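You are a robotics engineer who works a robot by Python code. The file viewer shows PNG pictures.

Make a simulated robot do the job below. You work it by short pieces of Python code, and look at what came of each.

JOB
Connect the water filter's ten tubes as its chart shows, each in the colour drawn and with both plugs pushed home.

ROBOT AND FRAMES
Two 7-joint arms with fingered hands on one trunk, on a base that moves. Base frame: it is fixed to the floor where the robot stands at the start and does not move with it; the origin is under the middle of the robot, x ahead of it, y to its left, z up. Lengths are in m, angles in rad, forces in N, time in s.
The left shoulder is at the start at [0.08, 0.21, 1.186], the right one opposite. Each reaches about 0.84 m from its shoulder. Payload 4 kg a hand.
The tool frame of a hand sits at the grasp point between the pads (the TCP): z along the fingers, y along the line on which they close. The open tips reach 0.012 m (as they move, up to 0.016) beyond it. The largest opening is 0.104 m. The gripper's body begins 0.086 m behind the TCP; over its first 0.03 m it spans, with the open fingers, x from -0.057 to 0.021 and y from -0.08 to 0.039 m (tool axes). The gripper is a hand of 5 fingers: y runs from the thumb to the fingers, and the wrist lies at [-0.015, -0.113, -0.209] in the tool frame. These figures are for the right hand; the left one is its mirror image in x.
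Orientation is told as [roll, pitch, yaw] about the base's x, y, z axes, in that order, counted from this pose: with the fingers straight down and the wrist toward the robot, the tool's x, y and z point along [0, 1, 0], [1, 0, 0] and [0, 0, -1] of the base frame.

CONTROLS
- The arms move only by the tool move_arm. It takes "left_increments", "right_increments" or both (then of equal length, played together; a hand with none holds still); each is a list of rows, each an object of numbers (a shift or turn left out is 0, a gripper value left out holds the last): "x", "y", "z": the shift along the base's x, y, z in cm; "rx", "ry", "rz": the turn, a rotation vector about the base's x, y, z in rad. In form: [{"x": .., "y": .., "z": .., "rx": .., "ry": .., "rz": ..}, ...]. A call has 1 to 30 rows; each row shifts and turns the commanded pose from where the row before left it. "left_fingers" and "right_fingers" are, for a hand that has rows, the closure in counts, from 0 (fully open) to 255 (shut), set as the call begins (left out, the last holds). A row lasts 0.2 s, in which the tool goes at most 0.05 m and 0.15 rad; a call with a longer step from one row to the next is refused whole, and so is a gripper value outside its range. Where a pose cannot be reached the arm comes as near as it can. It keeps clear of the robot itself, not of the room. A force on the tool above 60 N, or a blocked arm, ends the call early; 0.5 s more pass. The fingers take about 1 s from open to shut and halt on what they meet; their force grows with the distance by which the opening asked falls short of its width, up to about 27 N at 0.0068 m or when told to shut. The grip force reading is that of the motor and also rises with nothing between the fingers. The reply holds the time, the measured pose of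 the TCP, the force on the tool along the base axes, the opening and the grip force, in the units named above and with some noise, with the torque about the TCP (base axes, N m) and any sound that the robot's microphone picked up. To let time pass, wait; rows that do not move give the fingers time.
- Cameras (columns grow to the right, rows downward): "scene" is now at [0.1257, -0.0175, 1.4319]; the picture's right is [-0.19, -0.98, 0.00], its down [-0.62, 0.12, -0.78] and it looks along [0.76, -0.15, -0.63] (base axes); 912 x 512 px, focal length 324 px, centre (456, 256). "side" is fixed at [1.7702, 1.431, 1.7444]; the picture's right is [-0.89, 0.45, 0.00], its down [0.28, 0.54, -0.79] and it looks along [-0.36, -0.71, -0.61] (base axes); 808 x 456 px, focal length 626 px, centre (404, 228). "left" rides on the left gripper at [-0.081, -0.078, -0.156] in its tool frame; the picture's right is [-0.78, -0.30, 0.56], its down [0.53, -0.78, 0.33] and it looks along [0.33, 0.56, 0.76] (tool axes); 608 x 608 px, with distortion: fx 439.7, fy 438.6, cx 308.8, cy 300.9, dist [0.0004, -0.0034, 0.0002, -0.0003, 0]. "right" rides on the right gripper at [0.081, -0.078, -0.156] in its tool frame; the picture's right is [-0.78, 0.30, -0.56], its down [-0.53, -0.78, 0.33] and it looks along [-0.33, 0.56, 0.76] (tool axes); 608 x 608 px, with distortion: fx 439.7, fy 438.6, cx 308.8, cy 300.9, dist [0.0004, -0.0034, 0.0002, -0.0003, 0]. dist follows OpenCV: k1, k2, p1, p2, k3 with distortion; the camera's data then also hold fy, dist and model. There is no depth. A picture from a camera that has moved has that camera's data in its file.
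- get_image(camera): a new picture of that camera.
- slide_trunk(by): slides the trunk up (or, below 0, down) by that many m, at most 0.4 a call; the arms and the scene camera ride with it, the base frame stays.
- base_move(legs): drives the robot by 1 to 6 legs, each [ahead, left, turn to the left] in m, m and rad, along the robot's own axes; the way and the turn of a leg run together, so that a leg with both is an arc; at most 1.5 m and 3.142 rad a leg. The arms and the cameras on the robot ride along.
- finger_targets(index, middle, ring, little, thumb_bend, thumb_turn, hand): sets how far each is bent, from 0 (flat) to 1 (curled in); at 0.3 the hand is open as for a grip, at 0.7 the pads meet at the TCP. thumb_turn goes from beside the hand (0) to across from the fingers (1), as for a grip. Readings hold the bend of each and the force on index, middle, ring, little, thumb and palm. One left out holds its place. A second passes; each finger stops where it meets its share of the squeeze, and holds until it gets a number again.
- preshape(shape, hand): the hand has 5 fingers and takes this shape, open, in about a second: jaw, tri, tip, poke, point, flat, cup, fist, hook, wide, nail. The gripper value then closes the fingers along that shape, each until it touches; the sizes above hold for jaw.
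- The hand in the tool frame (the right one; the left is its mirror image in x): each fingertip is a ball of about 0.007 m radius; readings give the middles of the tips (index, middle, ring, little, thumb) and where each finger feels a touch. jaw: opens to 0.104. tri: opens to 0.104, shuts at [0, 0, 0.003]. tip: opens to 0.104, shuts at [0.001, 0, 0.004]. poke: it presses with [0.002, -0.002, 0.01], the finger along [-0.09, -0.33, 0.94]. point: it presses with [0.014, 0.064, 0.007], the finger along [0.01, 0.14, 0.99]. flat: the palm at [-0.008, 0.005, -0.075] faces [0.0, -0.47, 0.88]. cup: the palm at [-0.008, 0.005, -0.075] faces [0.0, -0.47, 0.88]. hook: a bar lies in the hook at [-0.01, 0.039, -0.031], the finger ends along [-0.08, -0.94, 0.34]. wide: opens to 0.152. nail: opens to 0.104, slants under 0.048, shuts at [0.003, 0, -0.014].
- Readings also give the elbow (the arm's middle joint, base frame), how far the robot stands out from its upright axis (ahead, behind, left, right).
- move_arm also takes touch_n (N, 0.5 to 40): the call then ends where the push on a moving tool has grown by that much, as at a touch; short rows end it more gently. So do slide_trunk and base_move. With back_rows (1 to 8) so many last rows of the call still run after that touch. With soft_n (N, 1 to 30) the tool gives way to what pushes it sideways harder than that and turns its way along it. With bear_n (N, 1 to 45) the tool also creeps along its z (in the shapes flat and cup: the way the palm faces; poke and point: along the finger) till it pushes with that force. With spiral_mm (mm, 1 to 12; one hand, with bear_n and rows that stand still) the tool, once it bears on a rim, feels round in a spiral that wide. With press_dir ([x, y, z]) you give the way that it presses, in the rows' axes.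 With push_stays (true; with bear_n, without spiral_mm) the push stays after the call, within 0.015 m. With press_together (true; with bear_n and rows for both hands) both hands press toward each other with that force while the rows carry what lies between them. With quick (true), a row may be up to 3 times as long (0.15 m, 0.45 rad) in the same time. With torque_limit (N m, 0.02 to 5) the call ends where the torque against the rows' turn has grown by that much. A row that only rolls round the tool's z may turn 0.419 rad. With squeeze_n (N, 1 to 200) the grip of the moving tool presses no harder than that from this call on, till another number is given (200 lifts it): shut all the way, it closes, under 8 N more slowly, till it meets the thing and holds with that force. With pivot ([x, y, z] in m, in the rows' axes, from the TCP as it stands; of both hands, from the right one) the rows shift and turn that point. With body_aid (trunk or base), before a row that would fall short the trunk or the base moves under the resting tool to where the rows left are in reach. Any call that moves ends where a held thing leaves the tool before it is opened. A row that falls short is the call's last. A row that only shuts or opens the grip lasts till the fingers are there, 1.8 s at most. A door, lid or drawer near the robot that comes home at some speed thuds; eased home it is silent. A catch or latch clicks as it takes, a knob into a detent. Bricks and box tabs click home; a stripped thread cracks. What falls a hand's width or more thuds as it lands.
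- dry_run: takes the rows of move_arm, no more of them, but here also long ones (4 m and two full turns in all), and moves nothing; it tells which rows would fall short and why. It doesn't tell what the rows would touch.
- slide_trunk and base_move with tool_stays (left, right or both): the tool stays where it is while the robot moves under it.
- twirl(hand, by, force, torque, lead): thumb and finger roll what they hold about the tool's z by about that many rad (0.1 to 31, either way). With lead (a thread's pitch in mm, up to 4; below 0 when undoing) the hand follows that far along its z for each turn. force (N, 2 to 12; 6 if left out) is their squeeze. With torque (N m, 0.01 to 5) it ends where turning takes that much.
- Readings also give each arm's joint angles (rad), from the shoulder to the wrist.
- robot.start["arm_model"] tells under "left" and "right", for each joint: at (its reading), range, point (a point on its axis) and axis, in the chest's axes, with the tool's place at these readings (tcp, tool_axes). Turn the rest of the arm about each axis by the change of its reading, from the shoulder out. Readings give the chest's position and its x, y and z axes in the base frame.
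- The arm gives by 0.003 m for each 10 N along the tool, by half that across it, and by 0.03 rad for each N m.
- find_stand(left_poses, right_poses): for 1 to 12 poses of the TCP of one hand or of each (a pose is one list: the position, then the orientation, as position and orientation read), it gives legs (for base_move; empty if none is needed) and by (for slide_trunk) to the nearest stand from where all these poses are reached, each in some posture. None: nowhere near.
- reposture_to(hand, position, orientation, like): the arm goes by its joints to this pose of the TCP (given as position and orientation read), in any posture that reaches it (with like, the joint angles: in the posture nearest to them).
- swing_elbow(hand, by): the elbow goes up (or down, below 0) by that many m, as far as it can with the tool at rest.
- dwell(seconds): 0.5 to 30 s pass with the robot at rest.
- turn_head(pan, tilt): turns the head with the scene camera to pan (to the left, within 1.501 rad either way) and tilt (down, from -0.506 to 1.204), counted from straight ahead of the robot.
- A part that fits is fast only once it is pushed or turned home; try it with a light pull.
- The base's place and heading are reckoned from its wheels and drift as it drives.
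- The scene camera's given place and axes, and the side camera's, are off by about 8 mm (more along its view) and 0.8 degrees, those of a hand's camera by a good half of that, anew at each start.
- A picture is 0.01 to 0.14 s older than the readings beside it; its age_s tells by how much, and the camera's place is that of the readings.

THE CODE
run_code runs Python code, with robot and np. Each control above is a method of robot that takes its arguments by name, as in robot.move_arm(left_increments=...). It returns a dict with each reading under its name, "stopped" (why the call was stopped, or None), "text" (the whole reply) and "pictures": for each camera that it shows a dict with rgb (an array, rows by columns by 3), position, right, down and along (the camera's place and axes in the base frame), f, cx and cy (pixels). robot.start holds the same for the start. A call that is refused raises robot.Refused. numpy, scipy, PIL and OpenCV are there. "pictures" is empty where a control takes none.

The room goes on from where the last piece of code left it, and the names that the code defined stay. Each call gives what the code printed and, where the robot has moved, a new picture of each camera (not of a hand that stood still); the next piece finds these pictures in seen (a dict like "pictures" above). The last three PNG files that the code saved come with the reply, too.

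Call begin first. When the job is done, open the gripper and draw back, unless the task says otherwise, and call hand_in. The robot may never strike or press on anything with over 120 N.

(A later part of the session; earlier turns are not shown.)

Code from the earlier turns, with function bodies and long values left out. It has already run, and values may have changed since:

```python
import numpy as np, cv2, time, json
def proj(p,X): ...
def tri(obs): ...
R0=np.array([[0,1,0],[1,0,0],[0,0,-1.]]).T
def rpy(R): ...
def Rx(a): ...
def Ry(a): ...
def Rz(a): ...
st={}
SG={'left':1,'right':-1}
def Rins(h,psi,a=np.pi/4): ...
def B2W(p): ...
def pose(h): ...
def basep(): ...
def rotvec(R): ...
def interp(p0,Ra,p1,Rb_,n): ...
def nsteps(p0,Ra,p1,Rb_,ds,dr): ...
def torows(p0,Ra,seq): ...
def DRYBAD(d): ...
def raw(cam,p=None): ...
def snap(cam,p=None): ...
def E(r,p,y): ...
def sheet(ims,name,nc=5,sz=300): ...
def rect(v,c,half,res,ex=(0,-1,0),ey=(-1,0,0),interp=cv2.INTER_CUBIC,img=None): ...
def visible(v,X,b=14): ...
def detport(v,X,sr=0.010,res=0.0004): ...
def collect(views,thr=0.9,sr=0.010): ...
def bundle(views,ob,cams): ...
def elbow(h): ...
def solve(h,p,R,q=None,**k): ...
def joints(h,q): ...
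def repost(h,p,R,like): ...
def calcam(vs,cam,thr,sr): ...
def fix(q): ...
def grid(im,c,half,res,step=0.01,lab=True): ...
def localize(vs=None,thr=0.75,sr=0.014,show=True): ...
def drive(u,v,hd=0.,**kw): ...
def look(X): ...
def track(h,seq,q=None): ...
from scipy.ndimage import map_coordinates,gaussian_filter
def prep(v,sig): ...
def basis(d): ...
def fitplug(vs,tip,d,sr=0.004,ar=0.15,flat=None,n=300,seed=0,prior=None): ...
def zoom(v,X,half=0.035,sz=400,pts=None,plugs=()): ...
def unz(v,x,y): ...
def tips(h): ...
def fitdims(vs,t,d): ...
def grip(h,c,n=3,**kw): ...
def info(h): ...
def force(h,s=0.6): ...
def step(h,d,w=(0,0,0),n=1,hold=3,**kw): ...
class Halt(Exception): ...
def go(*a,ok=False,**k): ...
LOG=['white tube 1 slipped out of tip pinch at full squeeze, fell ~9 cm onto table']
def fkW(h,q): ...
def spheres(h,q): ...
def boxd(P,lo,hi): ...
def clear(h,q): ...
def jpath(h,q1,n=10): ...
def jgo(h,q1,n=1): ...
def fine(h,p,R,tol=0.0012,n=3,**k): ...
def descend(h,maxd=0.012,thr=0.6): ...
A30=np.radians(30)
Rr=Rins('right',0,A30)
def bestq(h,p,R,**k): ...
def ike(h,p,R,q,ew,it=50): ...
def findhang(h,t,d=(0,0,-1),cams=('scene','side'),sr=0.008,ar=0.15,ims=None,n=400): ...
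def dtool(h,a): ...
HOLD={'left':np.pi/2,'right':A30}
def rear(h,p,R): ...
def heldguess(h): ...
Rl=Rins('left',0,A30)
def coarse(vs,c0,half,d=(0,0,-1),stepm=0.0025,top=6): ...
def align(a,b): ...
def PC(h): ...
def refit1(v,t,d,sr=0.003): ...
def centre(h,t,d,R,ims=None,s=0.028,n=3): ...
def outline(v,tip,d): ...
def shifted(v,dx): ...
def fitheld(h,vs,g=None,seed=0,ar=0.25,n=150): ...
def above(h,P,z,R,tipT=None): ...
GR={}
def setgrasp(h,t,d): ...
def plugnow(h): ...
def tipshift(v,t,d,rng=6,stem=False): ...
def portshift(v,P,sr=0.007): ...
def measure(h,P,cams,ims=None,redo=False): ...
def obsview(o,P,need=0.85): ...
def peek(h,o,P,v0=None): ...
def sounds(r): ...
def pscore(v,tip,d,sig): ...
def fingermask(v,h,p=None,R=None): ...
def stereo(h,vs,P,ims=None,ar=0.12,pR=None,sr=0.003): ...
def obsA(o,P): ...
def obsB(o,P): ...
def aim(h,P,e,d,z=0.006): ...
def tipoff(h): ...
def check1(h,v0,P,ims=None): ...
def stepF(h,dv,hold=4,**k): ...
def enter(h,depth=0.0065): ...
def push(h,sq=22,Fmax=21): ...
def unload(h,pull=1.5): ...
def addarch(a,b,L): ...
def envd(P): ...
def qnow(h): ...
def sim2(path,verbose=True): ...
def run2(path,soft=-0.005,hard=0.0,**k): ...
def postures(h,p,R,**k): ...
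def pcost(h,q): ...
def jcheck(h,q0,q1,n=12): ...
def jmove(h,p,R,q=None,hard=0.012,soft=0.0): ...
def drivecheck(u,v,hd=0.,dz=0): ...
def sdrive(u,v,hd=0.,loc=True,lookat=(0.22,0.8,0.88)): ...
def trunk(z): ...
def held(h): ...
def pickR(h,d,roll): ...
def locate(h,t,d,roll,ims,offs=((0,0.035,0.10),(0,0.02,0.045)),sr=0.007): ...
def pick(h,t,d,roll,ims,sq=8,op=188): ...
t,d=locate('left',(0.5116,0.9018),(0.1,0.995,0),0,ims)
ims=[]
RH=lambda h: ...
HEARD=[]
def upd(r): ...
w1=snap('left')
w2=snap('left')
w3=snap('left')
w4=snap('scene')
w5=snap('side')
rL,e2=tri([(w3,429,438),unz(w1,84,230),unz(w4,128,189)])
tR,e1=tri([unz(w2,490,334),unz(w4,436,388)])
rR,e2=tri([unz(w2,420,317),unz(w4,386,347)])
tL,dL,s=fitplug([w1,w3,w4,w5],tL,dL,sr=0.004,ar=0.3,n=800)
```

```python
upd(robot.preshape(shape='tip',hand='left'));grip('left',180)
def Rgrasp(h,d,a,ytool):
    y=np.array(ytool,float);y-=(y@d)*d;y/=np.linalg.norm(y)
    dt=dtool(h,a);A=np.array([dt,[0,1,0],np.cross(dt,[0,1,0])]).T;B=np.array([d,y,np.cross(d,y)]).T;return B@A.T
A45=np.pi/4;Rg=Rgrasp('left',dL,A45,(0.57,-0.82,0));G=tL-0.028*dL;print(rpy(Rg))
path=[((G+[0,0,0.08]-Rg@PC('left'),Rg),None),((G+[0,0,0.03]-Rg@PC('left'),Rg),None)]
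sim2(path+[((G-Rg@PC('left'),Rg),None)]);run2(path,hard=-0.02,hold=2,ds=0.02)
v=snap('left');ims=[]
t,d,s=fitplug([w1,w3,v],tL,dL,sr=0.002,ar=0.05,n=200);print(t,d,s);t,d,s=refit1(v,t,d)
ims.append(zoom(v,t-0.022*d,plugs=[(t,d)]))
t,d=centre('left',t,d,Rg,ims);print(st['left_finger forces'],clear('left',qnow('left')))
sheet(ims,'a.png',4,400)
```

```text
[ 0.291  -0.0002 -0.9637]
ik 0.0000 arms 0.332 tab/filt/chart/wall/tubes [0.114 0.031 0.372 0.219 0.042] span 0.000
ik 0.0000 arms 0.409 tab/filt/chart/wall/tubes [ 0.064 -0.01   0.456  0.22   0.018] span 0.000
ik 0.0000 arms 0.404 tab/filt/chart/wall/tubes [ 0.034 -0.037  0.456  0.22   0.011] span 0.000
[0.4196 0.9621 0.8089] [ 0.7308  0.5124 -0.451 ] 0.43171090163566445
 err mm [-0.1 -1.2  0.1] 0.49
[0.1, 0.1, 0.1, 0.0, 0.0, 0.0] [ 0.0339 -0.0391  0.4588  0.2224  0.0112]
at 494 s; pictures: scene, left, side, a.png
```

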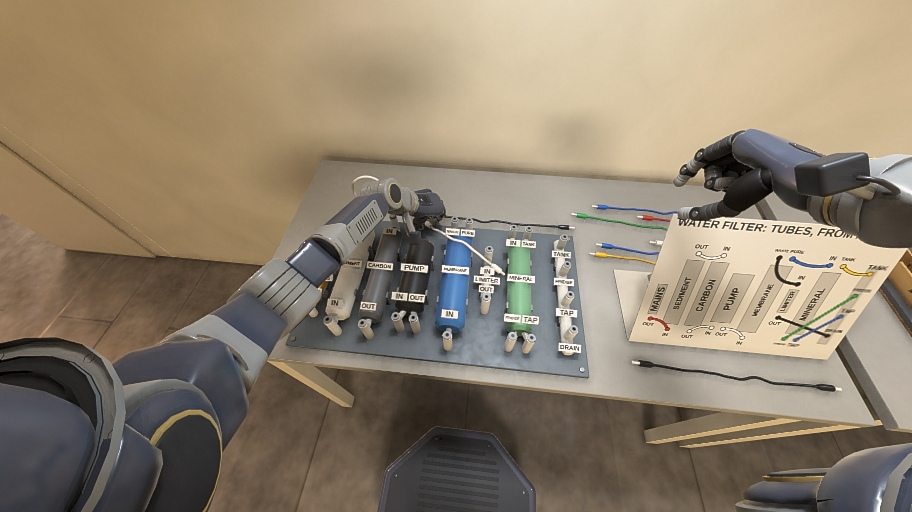

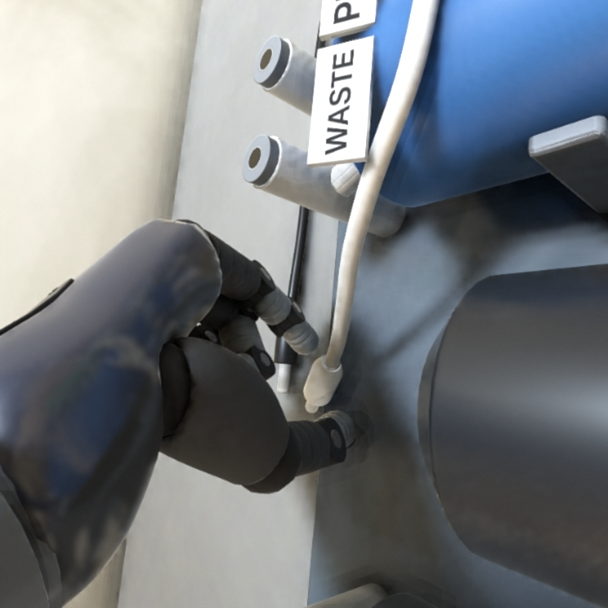

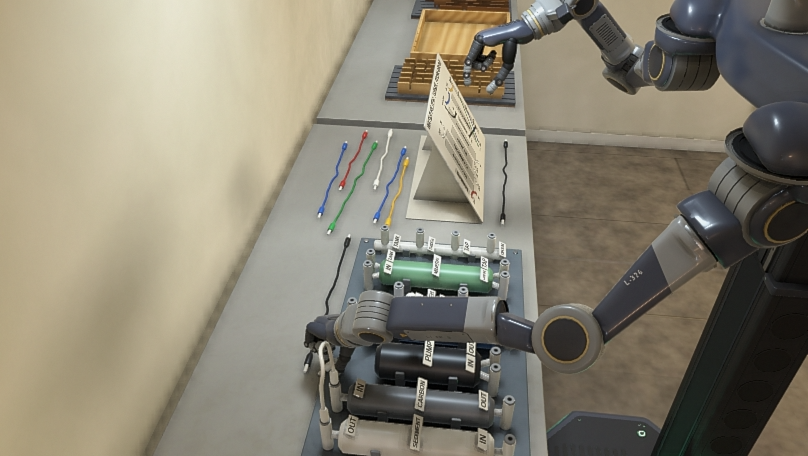

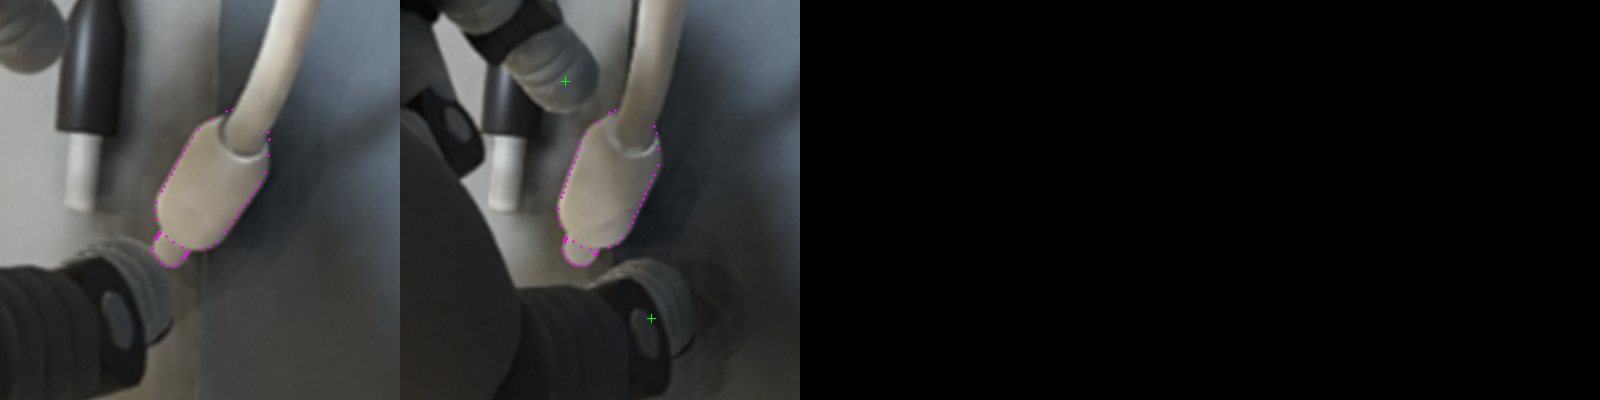

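```python
def ownzoom(h,sz=400):
    v=snap(h);t,d=heldguess(h);return zoom(v,t-0.028*d,plugs=[(t,d)],pts=tips(h)[[0,4]],half=0.03,sz=sz)
def state(h): print(h,round(st['time_s']),'gap',st[h+'_finger_gap'],'ff',st[h+'_finger forces'][0],st[h+'_finger forces'][4],'touch',[x for x in st.get(h+'_touch',[]) if x])
grip('left',255,n=6,squeeze_n=8);HOLD['left']=A45;state('left');ims=[ownzoom('left')]
r=go(left=(G+[-0.005,-0.005,0.06],Rg),ds=0.01,touch_n=4);state('left');ims.append(ownzoom('left'))
if r['stopped'] or not held('left'): raise Halt('stop')
run2([(((0.35,0.89,1.0),Rz(-0.7)@Rx(0.2)@R0),None),(((0.29,0.85,1.12),Rz(-0.3)@Ry(-0.15)@Rx(0.2)@R0),None),(((0.24,0.86,1.21),Ry(-0.3)@Rx(0.2)@R0),None)],ds=0.02,hold=1)
state('left');ims.append(ownzoom('left'))
sheet(ims,'a.png',4,400)
```

```text
left 497 gap 0.0088 ff 7.5 7.3 touch [[-0.0007, 0.0062, 0.0047], [0.0006, -0.0062, 0.0031]]
left 500 gap 0.0087 ff 7.4 7.5 touch [[-0.0013, 0.0063, 0.0042], [0.0001, -0.0062, 0.0026]]
left 507 gap 0.0088 ff 7.1 7.2 touch [[-0.0003, 0.0055, 0.0034], [-0.001, -0.0068, 0.0026]]
at 508 s; pictures: scene, left, side, a.png
```

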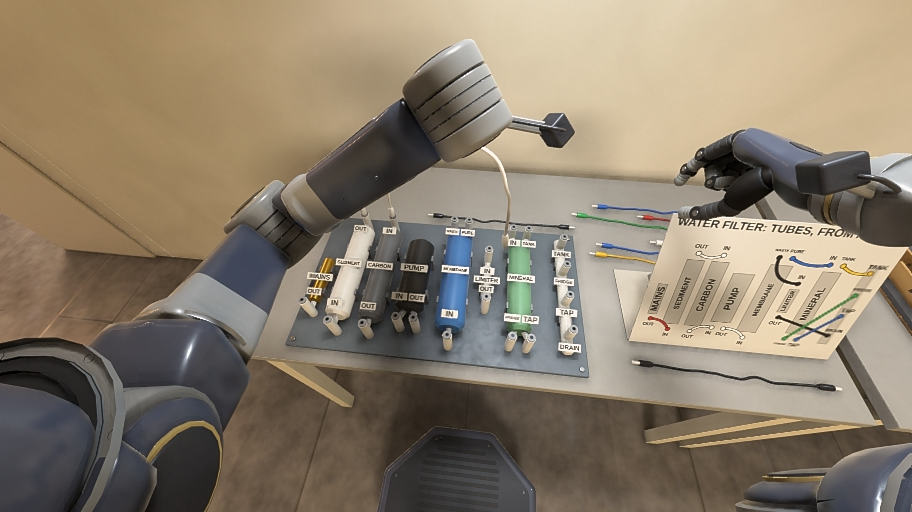

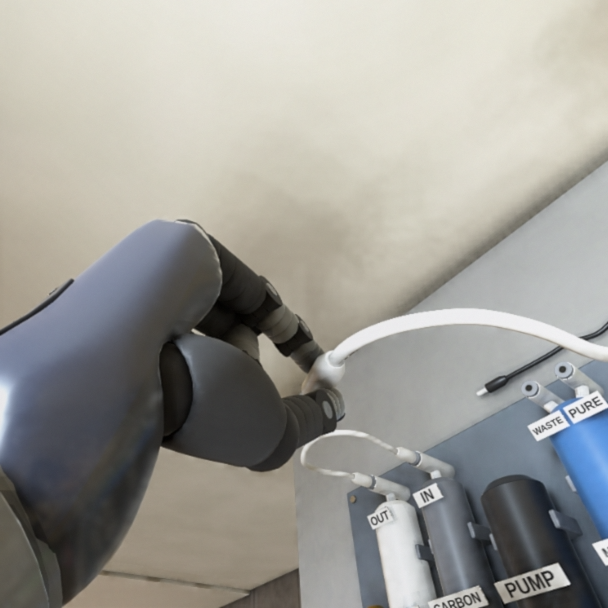

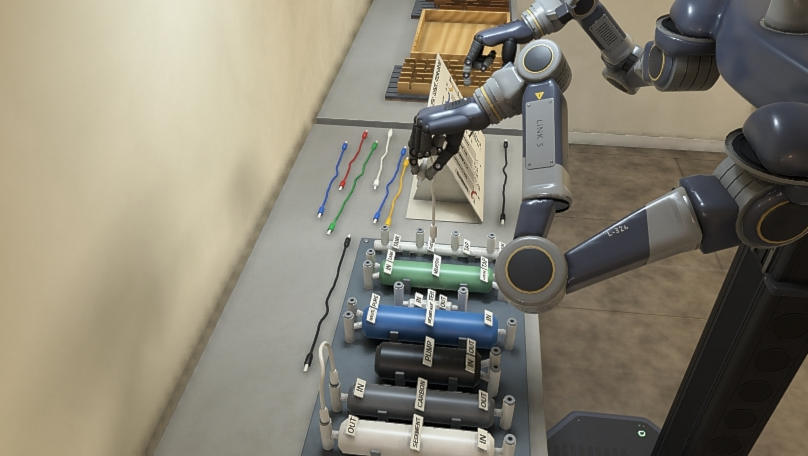

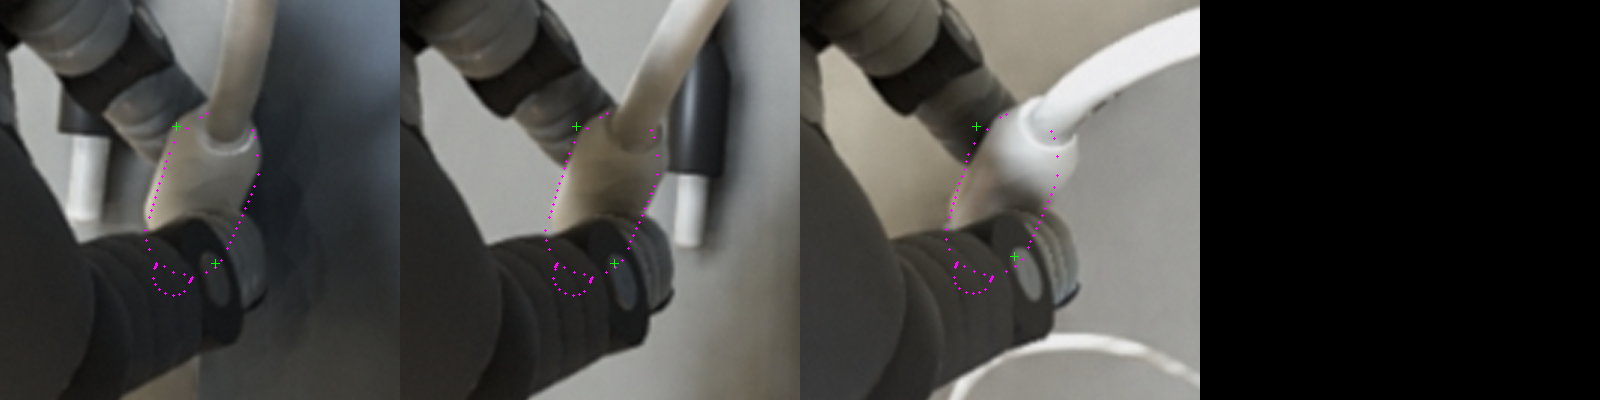

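```python
def one(h,tg): return (tg,None) if h=='left' else (None,tg)
def approach(h,X,a=A30,psi=0.,ims=None,half=(0.012,0.012,0.015),others=(),joint=True):
    R=Rins(h,psi,a);G=np.array(X)+[0,0,0.028];out=Rz(psi)@np.array([0,SG[h],0.]);fw=Rz(psi)@np.array([1.,0,0])
    if joint: jmove(h,G+0.11*out-0.03*fw+[0,0,0.0],R)
    pv=[]
    for o in(0.075*out-0.035*fw-[0,0,0.015],0.06*out+0.012*fw):
        run2([one(h,(G+o,R))],hold=2);pv.append(snap(h))
    pv+=[v for v in(snap(c) for c in others) if visible(v,G)]
    cs=coarse(pv,np.array(X),half,stepm=0.002,top=3)
    t,d,s=max((fitplug(pv,c[0],(0,0,-1),sr=0.002,ar=0.2,n=150) for c in cs),key=lambda z:z[2])
    Rg=align((0,0,-1),d)@R
    run2([one(h,(t-0.028*d+0.028*out-Rg@PC(h),Rg))],hold=2,ds=0.02);v=snap(h);pv.append(v)
    t,d,s=fitplug(pv,t,d,sr=0.002,ar=0.06,n=150);t,d,s1=refit1(v,t,d);print('hanging',t,d,round(s,2),round(s1,2))
    if ims is not None: ims+=[zoom(v,t-0.022*d,plugs=[(t,d)]) for v in pv]
    return t,d,align((0,0,-1),d)@R,min(s,s1)
def take(h,t,d,Rg,ims,a=A30,s=0.028):
    t,d=centre(h,t,d,Rg,ims,s=s);p,R=pose(h);grip(h,255,n=6,squeeze_n=8);HOLD[h]=a;state(h)
    GR[h]=(PC(h)+s*(R.T@d),R.T@d);ims.append(ownzoom(h))
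    if not held(h): raise Halt('not held')
X,e=tri([(snap('scene',seen['scene']),507,245),(snap('side',seen['side']),433,243)]);print(X,e,X-pose('left')[0])
grip('right',165,squeeze_n=8)
ims=[];t,d,Rg,s=approach('right',X,ims=ims,others=('scene',));state('left')
sheet(ims,'a.png',4,400)
```

```text
[0.2292 0.7465 0.9753] [0.0049, 0.0049] [-0.0111 -0.1133 -0.2332]
hanging [0.2254 0.7547 0.9679] [-0.015  -0.0592 -0.9981] 0.38 0.39
left 520 gap 0.0091 ff 7.9 8.0 touch [[-0.001, 0.0061, 0.0034], [-0.0002, -0.006, 0.0027]]
at 520 s; pictures: scene, right, side, a.png
```

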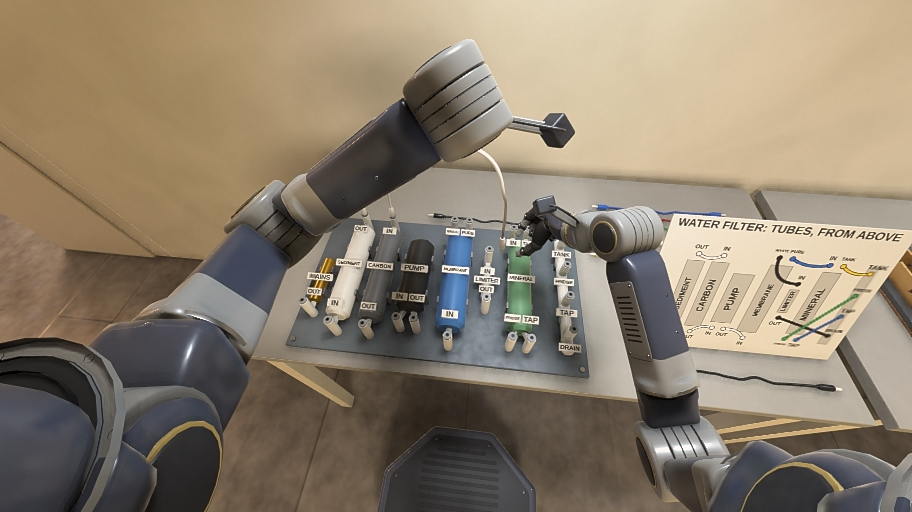

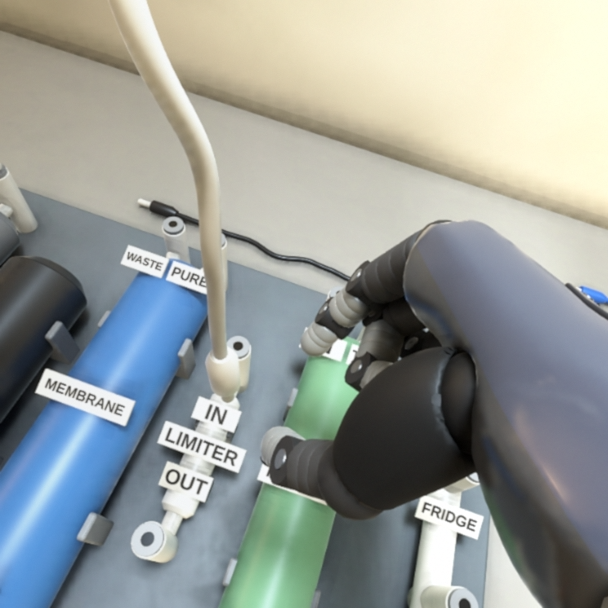

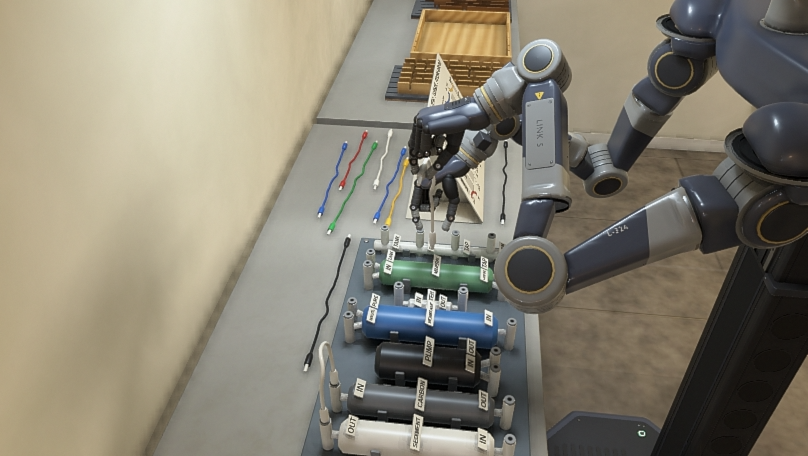

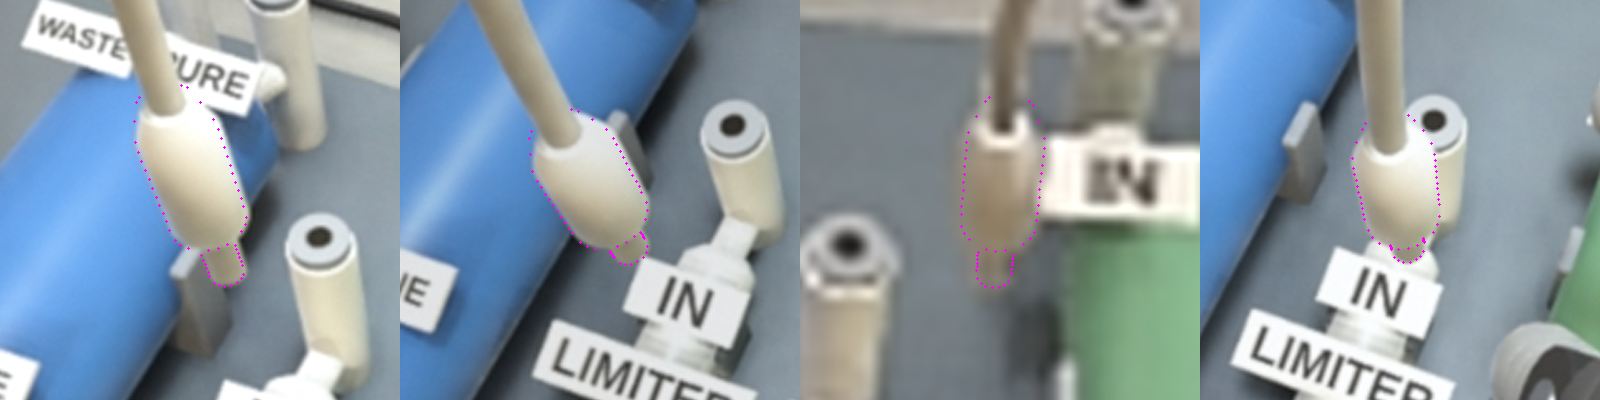

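```python
ims=[];take('right',t,d,Rg,ims);ims.append(ownzoom('left'));HOLD['left']=1.05
def other(h): return 'left' if h=='right' else 'right'
def two(h,a,b): return (a,b) if h=='left' else (b,a)
def RHi(h,a=A30): return Ry(-0.3)@Rx(SG[h]*(0.83-a))@R0
def swap(h,top,L):
    """h (low, good grip) goes to top; the other hand comes down to where its plug will hang"""
    o=other(h);top=np.array(top,float);s=SG[o];drop=L-0.045
    mid=(top+[0,-s*0.015,-drop*0.5],Rx(-SG[h]*0.3)@Ry(-0.1)@R0);omid=(top+[0,s*0.165,-drop*0.5+0.03],Rx(-s*0.45)@R0)
    low=(top+[0,s*0.125,-drop+0.015],Rx(-s*0.8)@R0)
    return [two(h,mid,omid),two(h,(top+[0,0,-0.01],Ry(-0.3)@Rx(SG[h]*0.2)@R0),low)]
path=swap('right',(0.24,0.74,1.20),0.233);sim2(path)
run2(path,ds=0.02,hold=1);state('right')
def letgo(o,top):
    h=other(o);grip(o,150,n=5);HOLD[o]=None;step(o,(0,SG[o]*0.07,0.02),n=4)
    run2([two(h,(np.array(top),RHi(h)),(None,Rins(o,0,A30)))],ds=0.01)
    if st[o+'_shape']!='tip': upd(robot.preshape(shape='tip',hand=o))
    grip(o,165);state(h)
letgo('left',(0.24,0.74,1.21));ims.append(ownzoom('right'))
sheet(ims,'a.png',4,400)
```

```text
err mm [0.3 1.4 0.3] 0.36
 err mm [ 2.9  0.7 -0.4] 0.34
 err mm [ 0.9  1.2 -1.3] 0.34
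right 534 gap 0.0 ff 0.0 0.0 touch [[0.0007, 0.0045, 0.0037], [-0.001, -0.0072, 0.0039]]
Traceback (most recent call last):
  File "code68", line 2, in <module>
    ims=[];take('right',t,d,Rg,ims);ims.append(ownzoom('left'));HOLD['left']=1.05
           ~~~~^^^^^^^^^^^^^^^^^^^^
  File "code67", line 20, in take
    if not held(h): raise Halt('not held')
                    ^^^^^^^^^^^^^^^^^^^^^^
Halt: not held
at 535 s; pictures: scene, right, side
```

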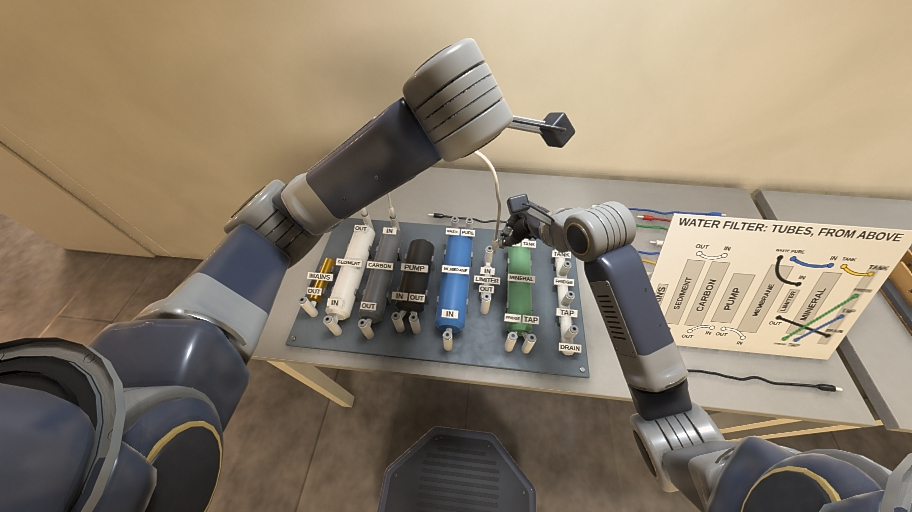

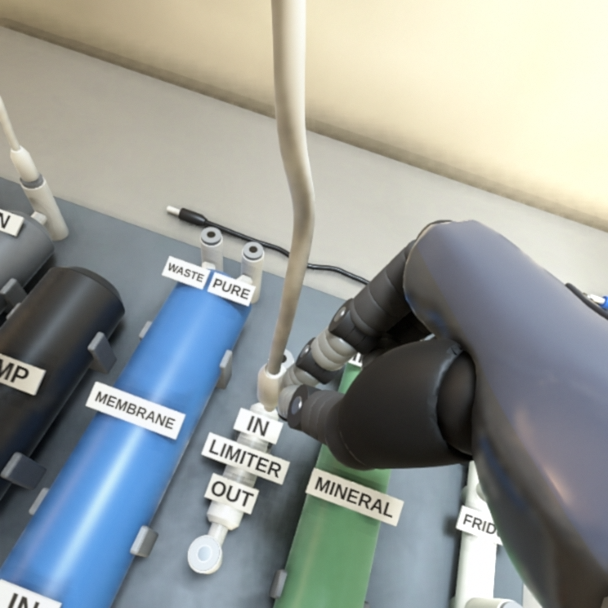

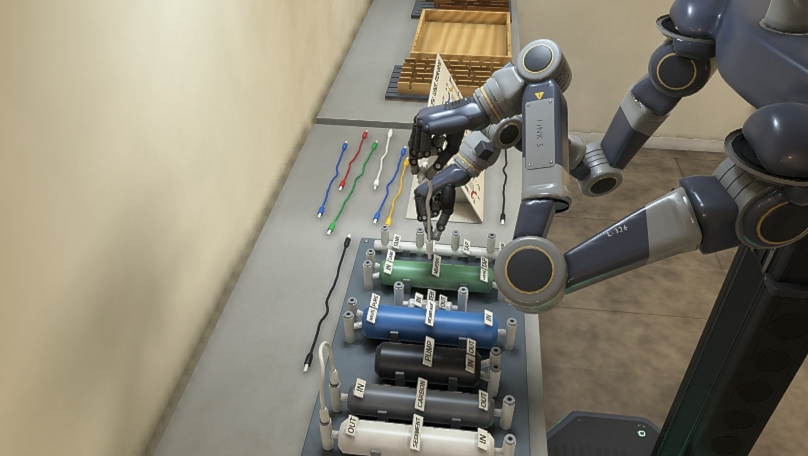

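```python
HOLD['right']=None
z0=ims[0];grip('right',165,n=4);step('right',(0,-0.04,0),n=3);state('left')
v=snap('left');print(st['time_s'])
HOLD['left']=1.2
ims=[z0,ownzoom('left'),zoom(snap('side'),pose('left')[0],half=0.04)]
upd(robot.dwell(seconds=5));ims.append(ownzoom('left'));state('left')
sheet(ims,'a.png',4,400)
```

```text
left 544 gap 0.0091 ff 7.9 7.9 touch [[-0.0011, 0.0058, 0.0041], [-0.0001, -0.0059, 0.0035]]
543.6
left 549 gap 0.0091 ff 7.8 7.9 touch [[-0.0013, 0.0059, 0.0041], [-0.0001, -0.0062, 0.0029]]
at 549 s; pictures: scene, right, side, a.png
```

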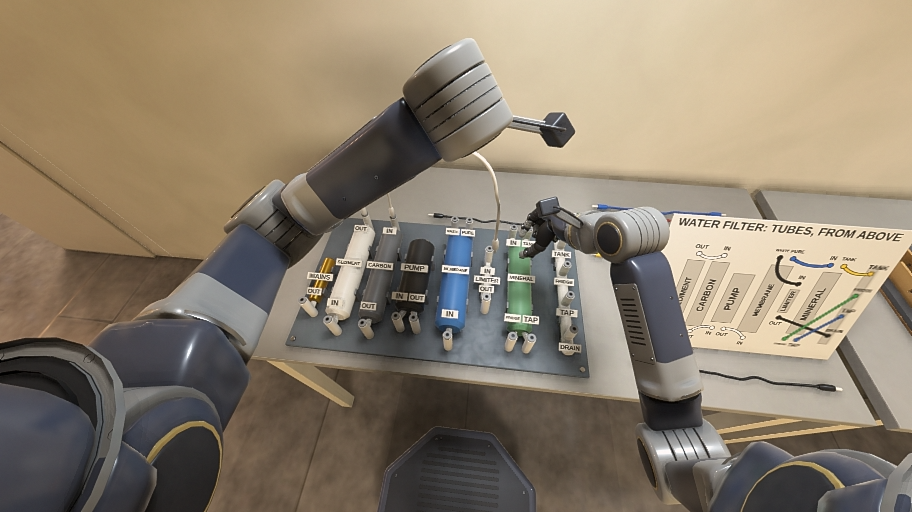

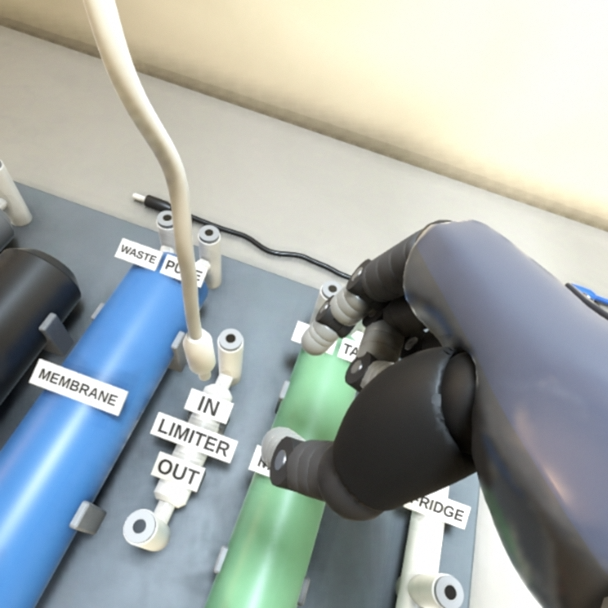

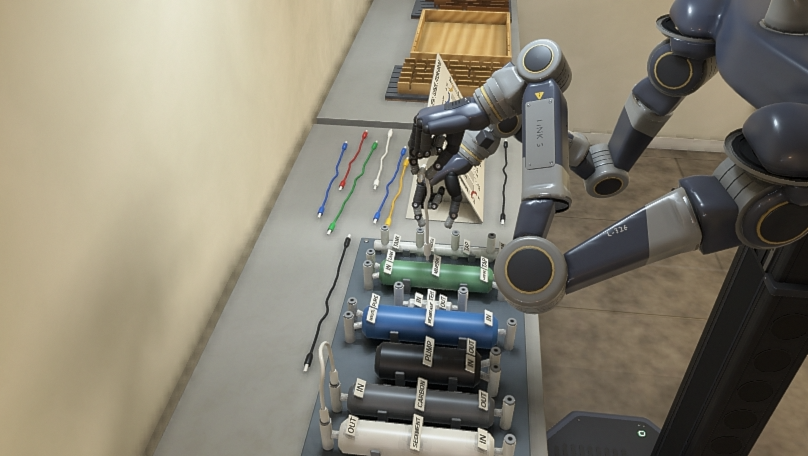

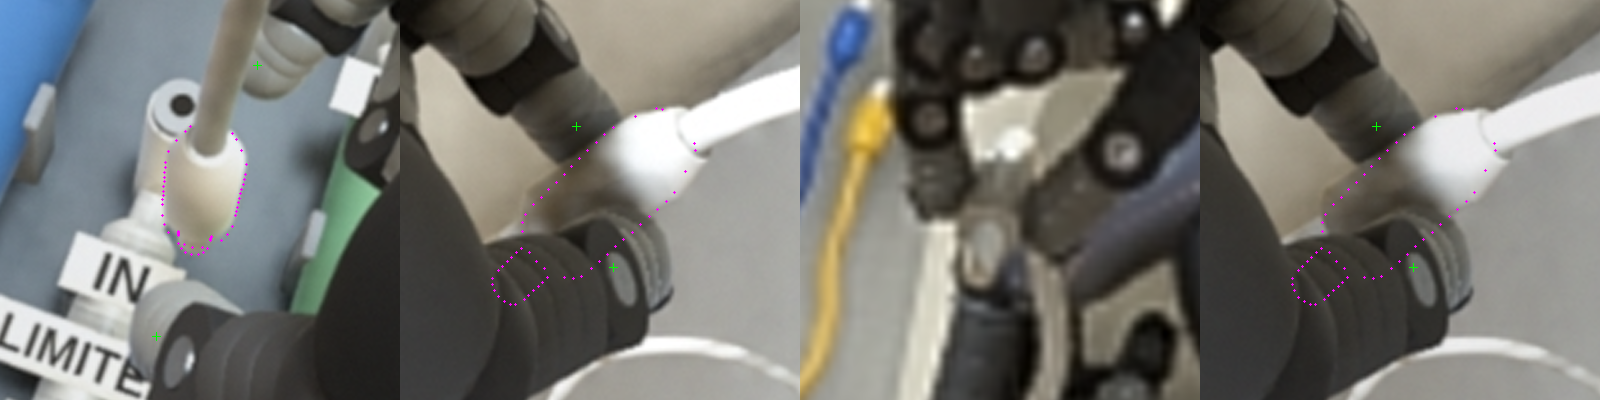

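```python
grip('left',255,n=2,squeeze_n=11);HOLD['left']=1.4
def findnow(h,X,half,others=('scene','side'),ims=None):
    pv=[snap(h)]+[v for v in(snap(c) for c in others) if visible(v,np.array(X))]
    cs=coarse(pv,np.array(X),half,stepm=0.002,top=2)
    t,d,s=max((fitplug(pv,c[0],(0,0,-1),sr=0.0015,ar=0.15,n=80) for c in cs),key=lambda z:z[2]);print('hanging',t,d,round(s,2))
    if ims is not None: ims+=[zoom(v,t-0.022*d,plugs=[(t,d)]) for v in pv]
    return t,d,s
def take(h,t,d,R,ims,a=A30,s=0.028,sq=9):
    Rg=align(R@dtool(h,a),d)@R
    fine(h,t-s*d-Rg@PC(h),Rg,ds=0.012,tol=0.0015,n=2)
    for i in range(2):
        v=snap(h);t,d,sc_=refit1(v,t,d);p,Rc=pose(h);e=t-s*d-p-Rc@PC(h);el=Rc.T@(e-(e@d)*d);print(' err mm',(e*1000).round(1),round(sc_,2))
        if np.hypot(el[0],el[2])<0.0013 and abs(el[1])<0.003: break
        step(h,e,hold=2)
    ims.append(zoom(v,t-0.022*d,plugs=[(t,d)],pts=tips(h)[[0,4]]))
    p,R=pose(h);grip(h,255,n=4,squeeze_n=sq);state(h);ims.append(ownzoom(h) if HOLD[h] else zoom(snap(h),t-0.022*d,plugs=[(t,d)]))
    if not held(h) or st[h+'_finger_gap']<0.004: raise Halt('not held')
    HOLD[h]=a;GR[h]=(PC(h)+s*(R.T@d),R.T@d)
ims=[];t,d,s=findnow('right',(0.23,0.768,0.955),(0.012,0.015,0.018),ims=ims)
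if s>0.3: take('right',t,d,Rr,ims)
sheet(ims,'a.png',5,320)
```

```text
hanging [0.2334 0.7688 0.9458] [ 0.0117 -0.0439 -0.999 ] 0.38
 err mm [ 0.6  1.7 -0.4] 0.36
 err mm [-1.2 -1.1  0.3] 0.34
right 556 gap 0.008 ff 8.1 8.2 touch [[0.001, 0.0036, 0.0042], [0.0007, -0.0088, 0.0027]]
at 556 s; pictures: scene, right, side, a.png
```

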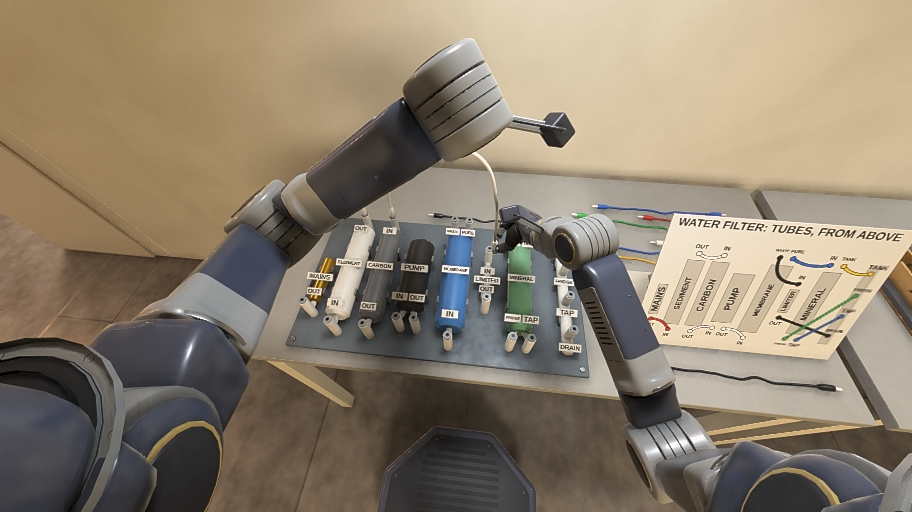

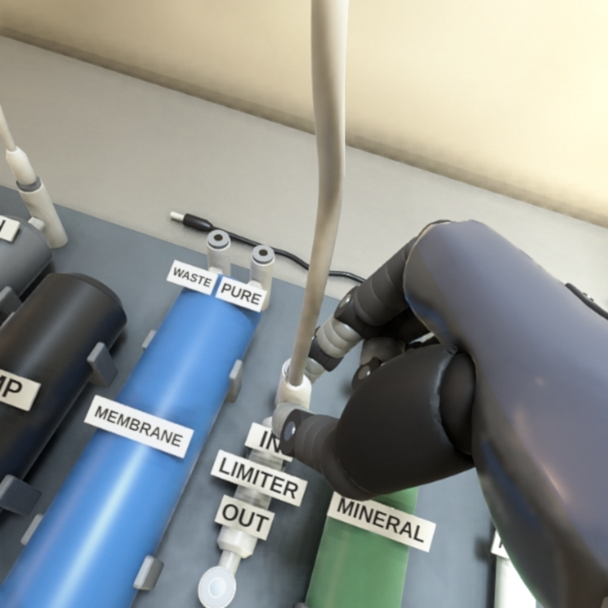

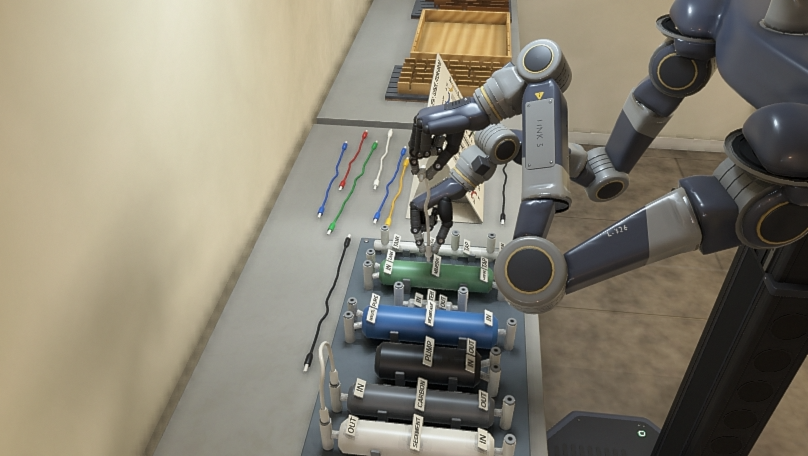

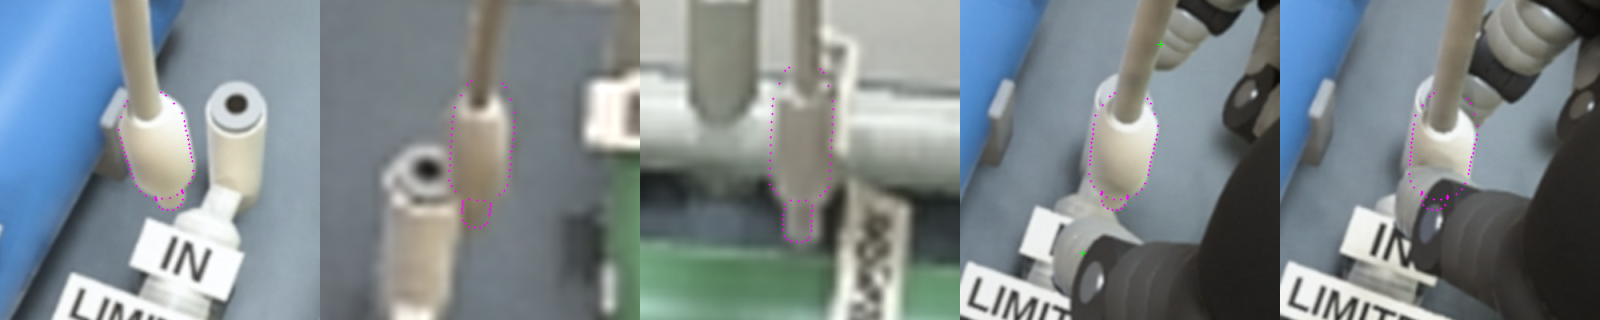

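```python
def other(h): return 'left' if h=='right' else 'right'
def two(h,a,b): return (a,b) if h=='left' else (b,a)
def RHi(h): return Ry(-0.3)@Rx(SG[h]*0.35)@R0
def swap(h,top,L):
    o=other(h);top=np.array(top,float);s=SG[o];drop=L-0.045
    mid=(top+[0,-s*0.015,-drop*0.5],Rx(-SG[h]*0.3)@Ry(-0.1)@R0);omid=(top+[0,s*0.165,-drop*0.5+0.03],Rx(-s*0.45)@R0)
    low=(top+[0,s*0.125,-drop+0.005],Rx(-s*0.8)@R0)
    return [two(h,mid,omid),two(h,(top+[0,0,-0.015],Ry(-0.3)@Rx(SG[h]*0.2)@R0),low)]
top=np.array([0.24,0.74,1.20])
path=swap('right',top,0.233);sim2(path)
run2(path,ds=0.025);state('right');print(elbow('right'),elbow('left'))
ims=[ownzoom('right')]
def letgo(o,top,X):
    h=other(o);grip(o,160,n=3);HOLD[o]=None
    run2([two(h,(np.array(top),RHi(h)),(np.array(X)+[0,SG[o]*0.07,0.025],Rins(o,0,A30)))],ds=0.02,hold=6)
    if st[o+'_shape']!='tip': upd(robot.preshape(shape='tip',hand=o));grip(o,165)
X=top+[-0.02,0.11,-0.222]
letgo('left',top,X);t,d,s=findnow('left',X,(0.025,0.03,0.03),ims=ims);ims.append(ownzoom('right'));print(t-top)
sheet(ims,'a.png',5,320)
```

```text
ik 0.0000 arms 0.070 tab/filt/chart/wall/tubes [0.186 0.14  0.213 0.38  0.192] span 0.178
ik 0.0000 arms 0.062 tab/filt/chart/wall/tubes [0.202 0.116 0.225 0.38  0.138] span 0.192
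right 560 gap 0.0065 ff 8.0 8.1 touch [[0.0011, 0.0031, 0.0046], [0.0002, -0.0081, 0.0034]]
[0.0597 0.5328 1.1629] [-0.1372  1.0637  1.0108]
hanging [0.2292 0.8362 1.0053] [-0.0346  0.0273 -0.999 ] 0.35
[-0.0108  0.0962 -0.1947]
at 565 s; pictures: scene, right, left, side, a.png
```

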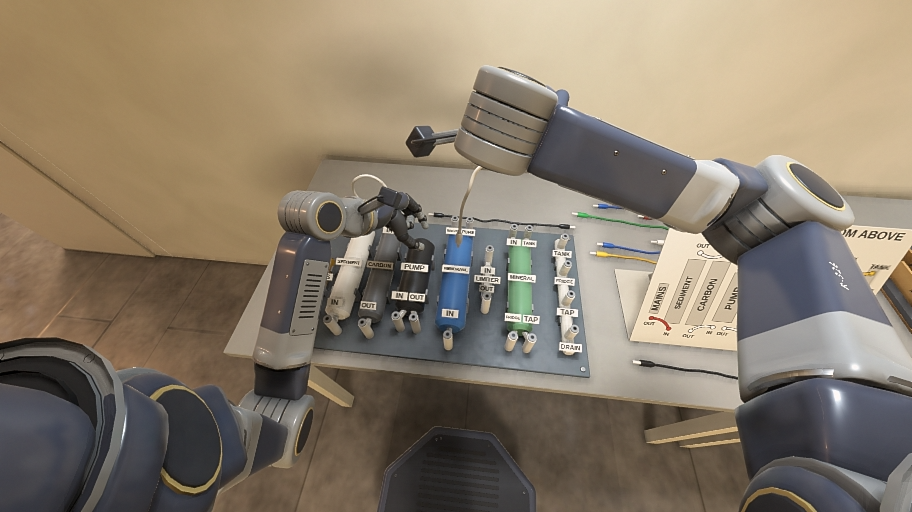

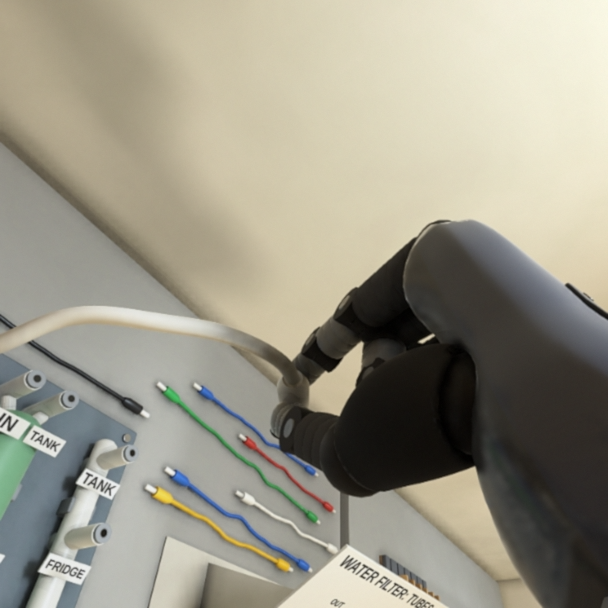

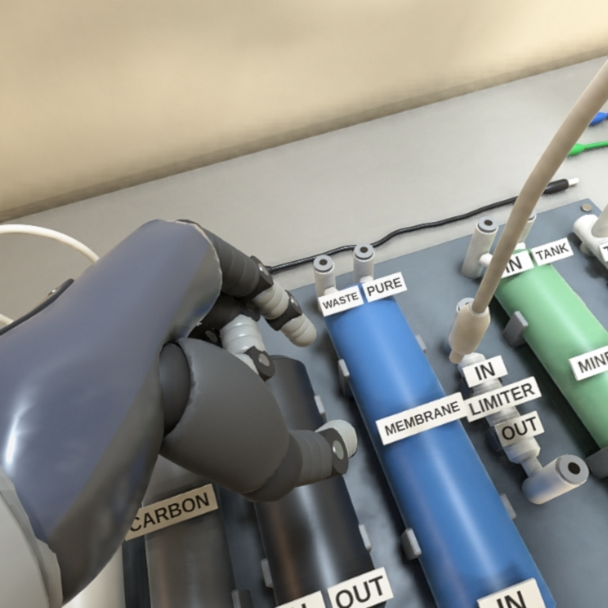

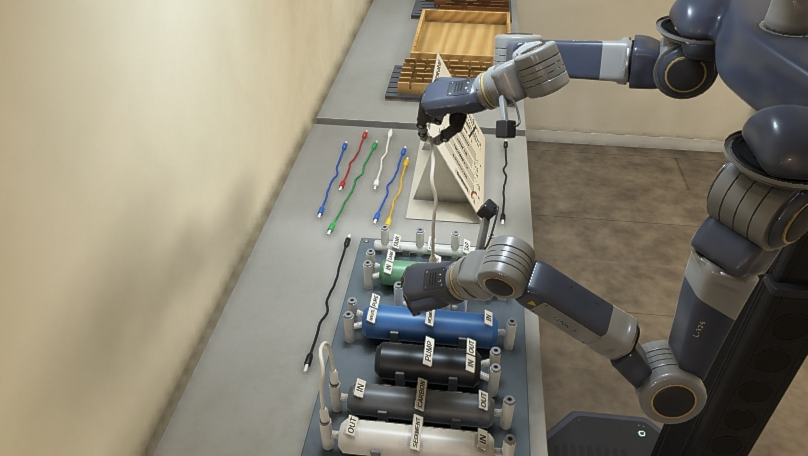

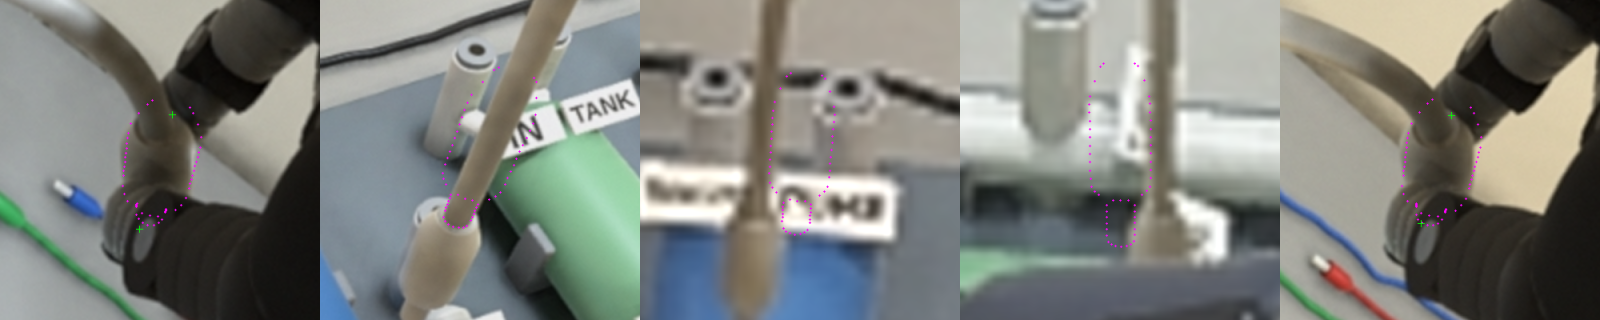

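```python
def coarse(vs,c0,half,d=(0,0,-1),stepm=0.0025,top=6):
    d=np.array(d,float);half=np.array(half)*np.ones(3)
    g=np.stack(np.meshgrid(*[np.arange(-x,x+1e-6,stepm) for x in half],indexing='ij'),-1).reshape(-1,3);S_=np.zeros(len(g));W_=0
    for v in vs:
        P,N=outline(v,np.array(c0),d);ppm=v['f']/np.linalg.norm(c0-v['position'])/1000;sig=round(max(0.7,0.9*ppm),1);im=prep(v,sig)
        gn=proj(v,P+1e-4*N)-proj(v,P);gn/=np.linalg.norm(gn,axis=1)[:,None]
        w=c0-v['position'];w/=np.linalg.norm(w);n=np.cross(d,w);n/=np.linalg.norm(n);m=np.cross(n,d);m*=-np.sign(m@w)
        I=np.array([c0-s*d+0.0066*(np.sin(a)*n+np.cos(a)*m) for a in(-0.6,-0.2,0.2,0.6) for s in(0.020,0.024,0.028,0.032,0.036)])
        # 2-D score map: the score depends only on where the plug falls in the picture
        uu=proj(v,c0+g)-proj(v,c0);lo=np.floor(uu.min(0))-1;hi=np.ceil(uu.max(0))+1;stp=max(0.5,0.8*ppm)
        gx,gy=np.meshgrid(np.arange(lo[0],hi[0]+stp,stp),np.arange(lo[1],hi[1]+stp,stp));O=np.stack([gx.ravel(),gy.ravel()],1)[:,None]
        def smp(U):
            o=[]
            for i in range(0,len(O),30000):
                a=(U[None]+O[i:i+30000]).astype(np.float32);o.append(cv2.remap(im,a[...,0],a[...,1],1,borderMode=cv2.BORDER_REPLICATE))
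            return np.concatenate(o)
        u=proj(v,P);e=np.linalg.norm(smp(u+gn*sig)-smp(u-gn*sig),axis=2);tg=gn[:,::-1]*[1,-1];et=np.linalg.norm(smp(u+tg*sig)-smp(u-tg*sig),axis=2)
        E_=(np.maximum(e-et,0)/(e+0.06)).mean(1)
        c=smp(proj(v,I)).reshape(len(O),4,5,3);var=np.linalg.norm(np.diff(c,axis=2),axis=3).mean((1,2))
        M=(E_*(0.35+0.65/(1+(var/0.025)**2))).reshape(gx.shape).astype(np.float32)
        wv=1.0 if v['cam'] in SG else 0.6
        S_+=wv*map_coordinates(M,[(uu[:,1]-lo[1])/stp,(uu[:,0]-lo[0])/stp],order=1);W_+=wv
    out=[]
    for i in np.argsort(-S_)[:3000]:
        if all(np.linalg.norm(g[i]-o[0])>0.009 for o in out): out.append((g[i],S_[i]/W_))
        if len(out)>=top:break
    return [(c0+o[0],round(float(o[1]),3)) for o in out]
pv=[snap(c,seen[c]) for c in('left','scene','side')]
Xm,e=tri([(pv[0],455,359),(pv[1],458,246)]);print(Xm,e,Xm-top)
t0=time.time();print(coarse(pv[:2],X,(0.03,0.03,0.035),stepm=0.002,top=4),time.time()-t0)
ims=[];t,d,s=findnow('left',Xm,(0.006,0.006,0.008),others=('scene',),ims=ims)
if np.linalg.norm(t-Xm)<0.009: take('left',t,d,Rl,ims)
ims.append(ownzoom('right'));sheet(ims,'a.png',5,320)
```

```text
[0.2204 0.8461 0.9746] [0.0001, 0.0001] [-0.0196  0.1061 -0.2254]
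[(array([0.22 , 0.846, 0.977]), 0.288), (array([0.224, 0.842, 0.967]), 0.23), (array([0.234, 0.832, 0.943]), 0.228), (array([0.216, 0.85 , 0.987]), 0.217)] 0.6907947063446045
hanging [0.2207 0.8465 0.9755] [-0.0016  0.0497 -0.9988] 0.4
 err mm [0.  1.2 0.1] 0.41
left 570 gap 0.0002 ff 0.1 0.0 touch [[-0.0006, 0.0062, 0.0041], [-0.0001, -0.007, 0.0027]]
Traceback (most recent call last):
  File "code72", line 33, in <module>
    if np.linalg.norm(t-Xm)<0.009: take('left',t,d,Rl,ims)
                                   ~~~~^^^^^^^^^^^^^^^^^^^
  File "code70", line 18, in take
    if not held(h) or st[h+'_finger_gap']<0.004: raise Halt('not held')
                                                 ^^^^^^^^^^^^^^^^^^^^^^
Halt: not held
at 570 s; pictures: scene, left, side
```

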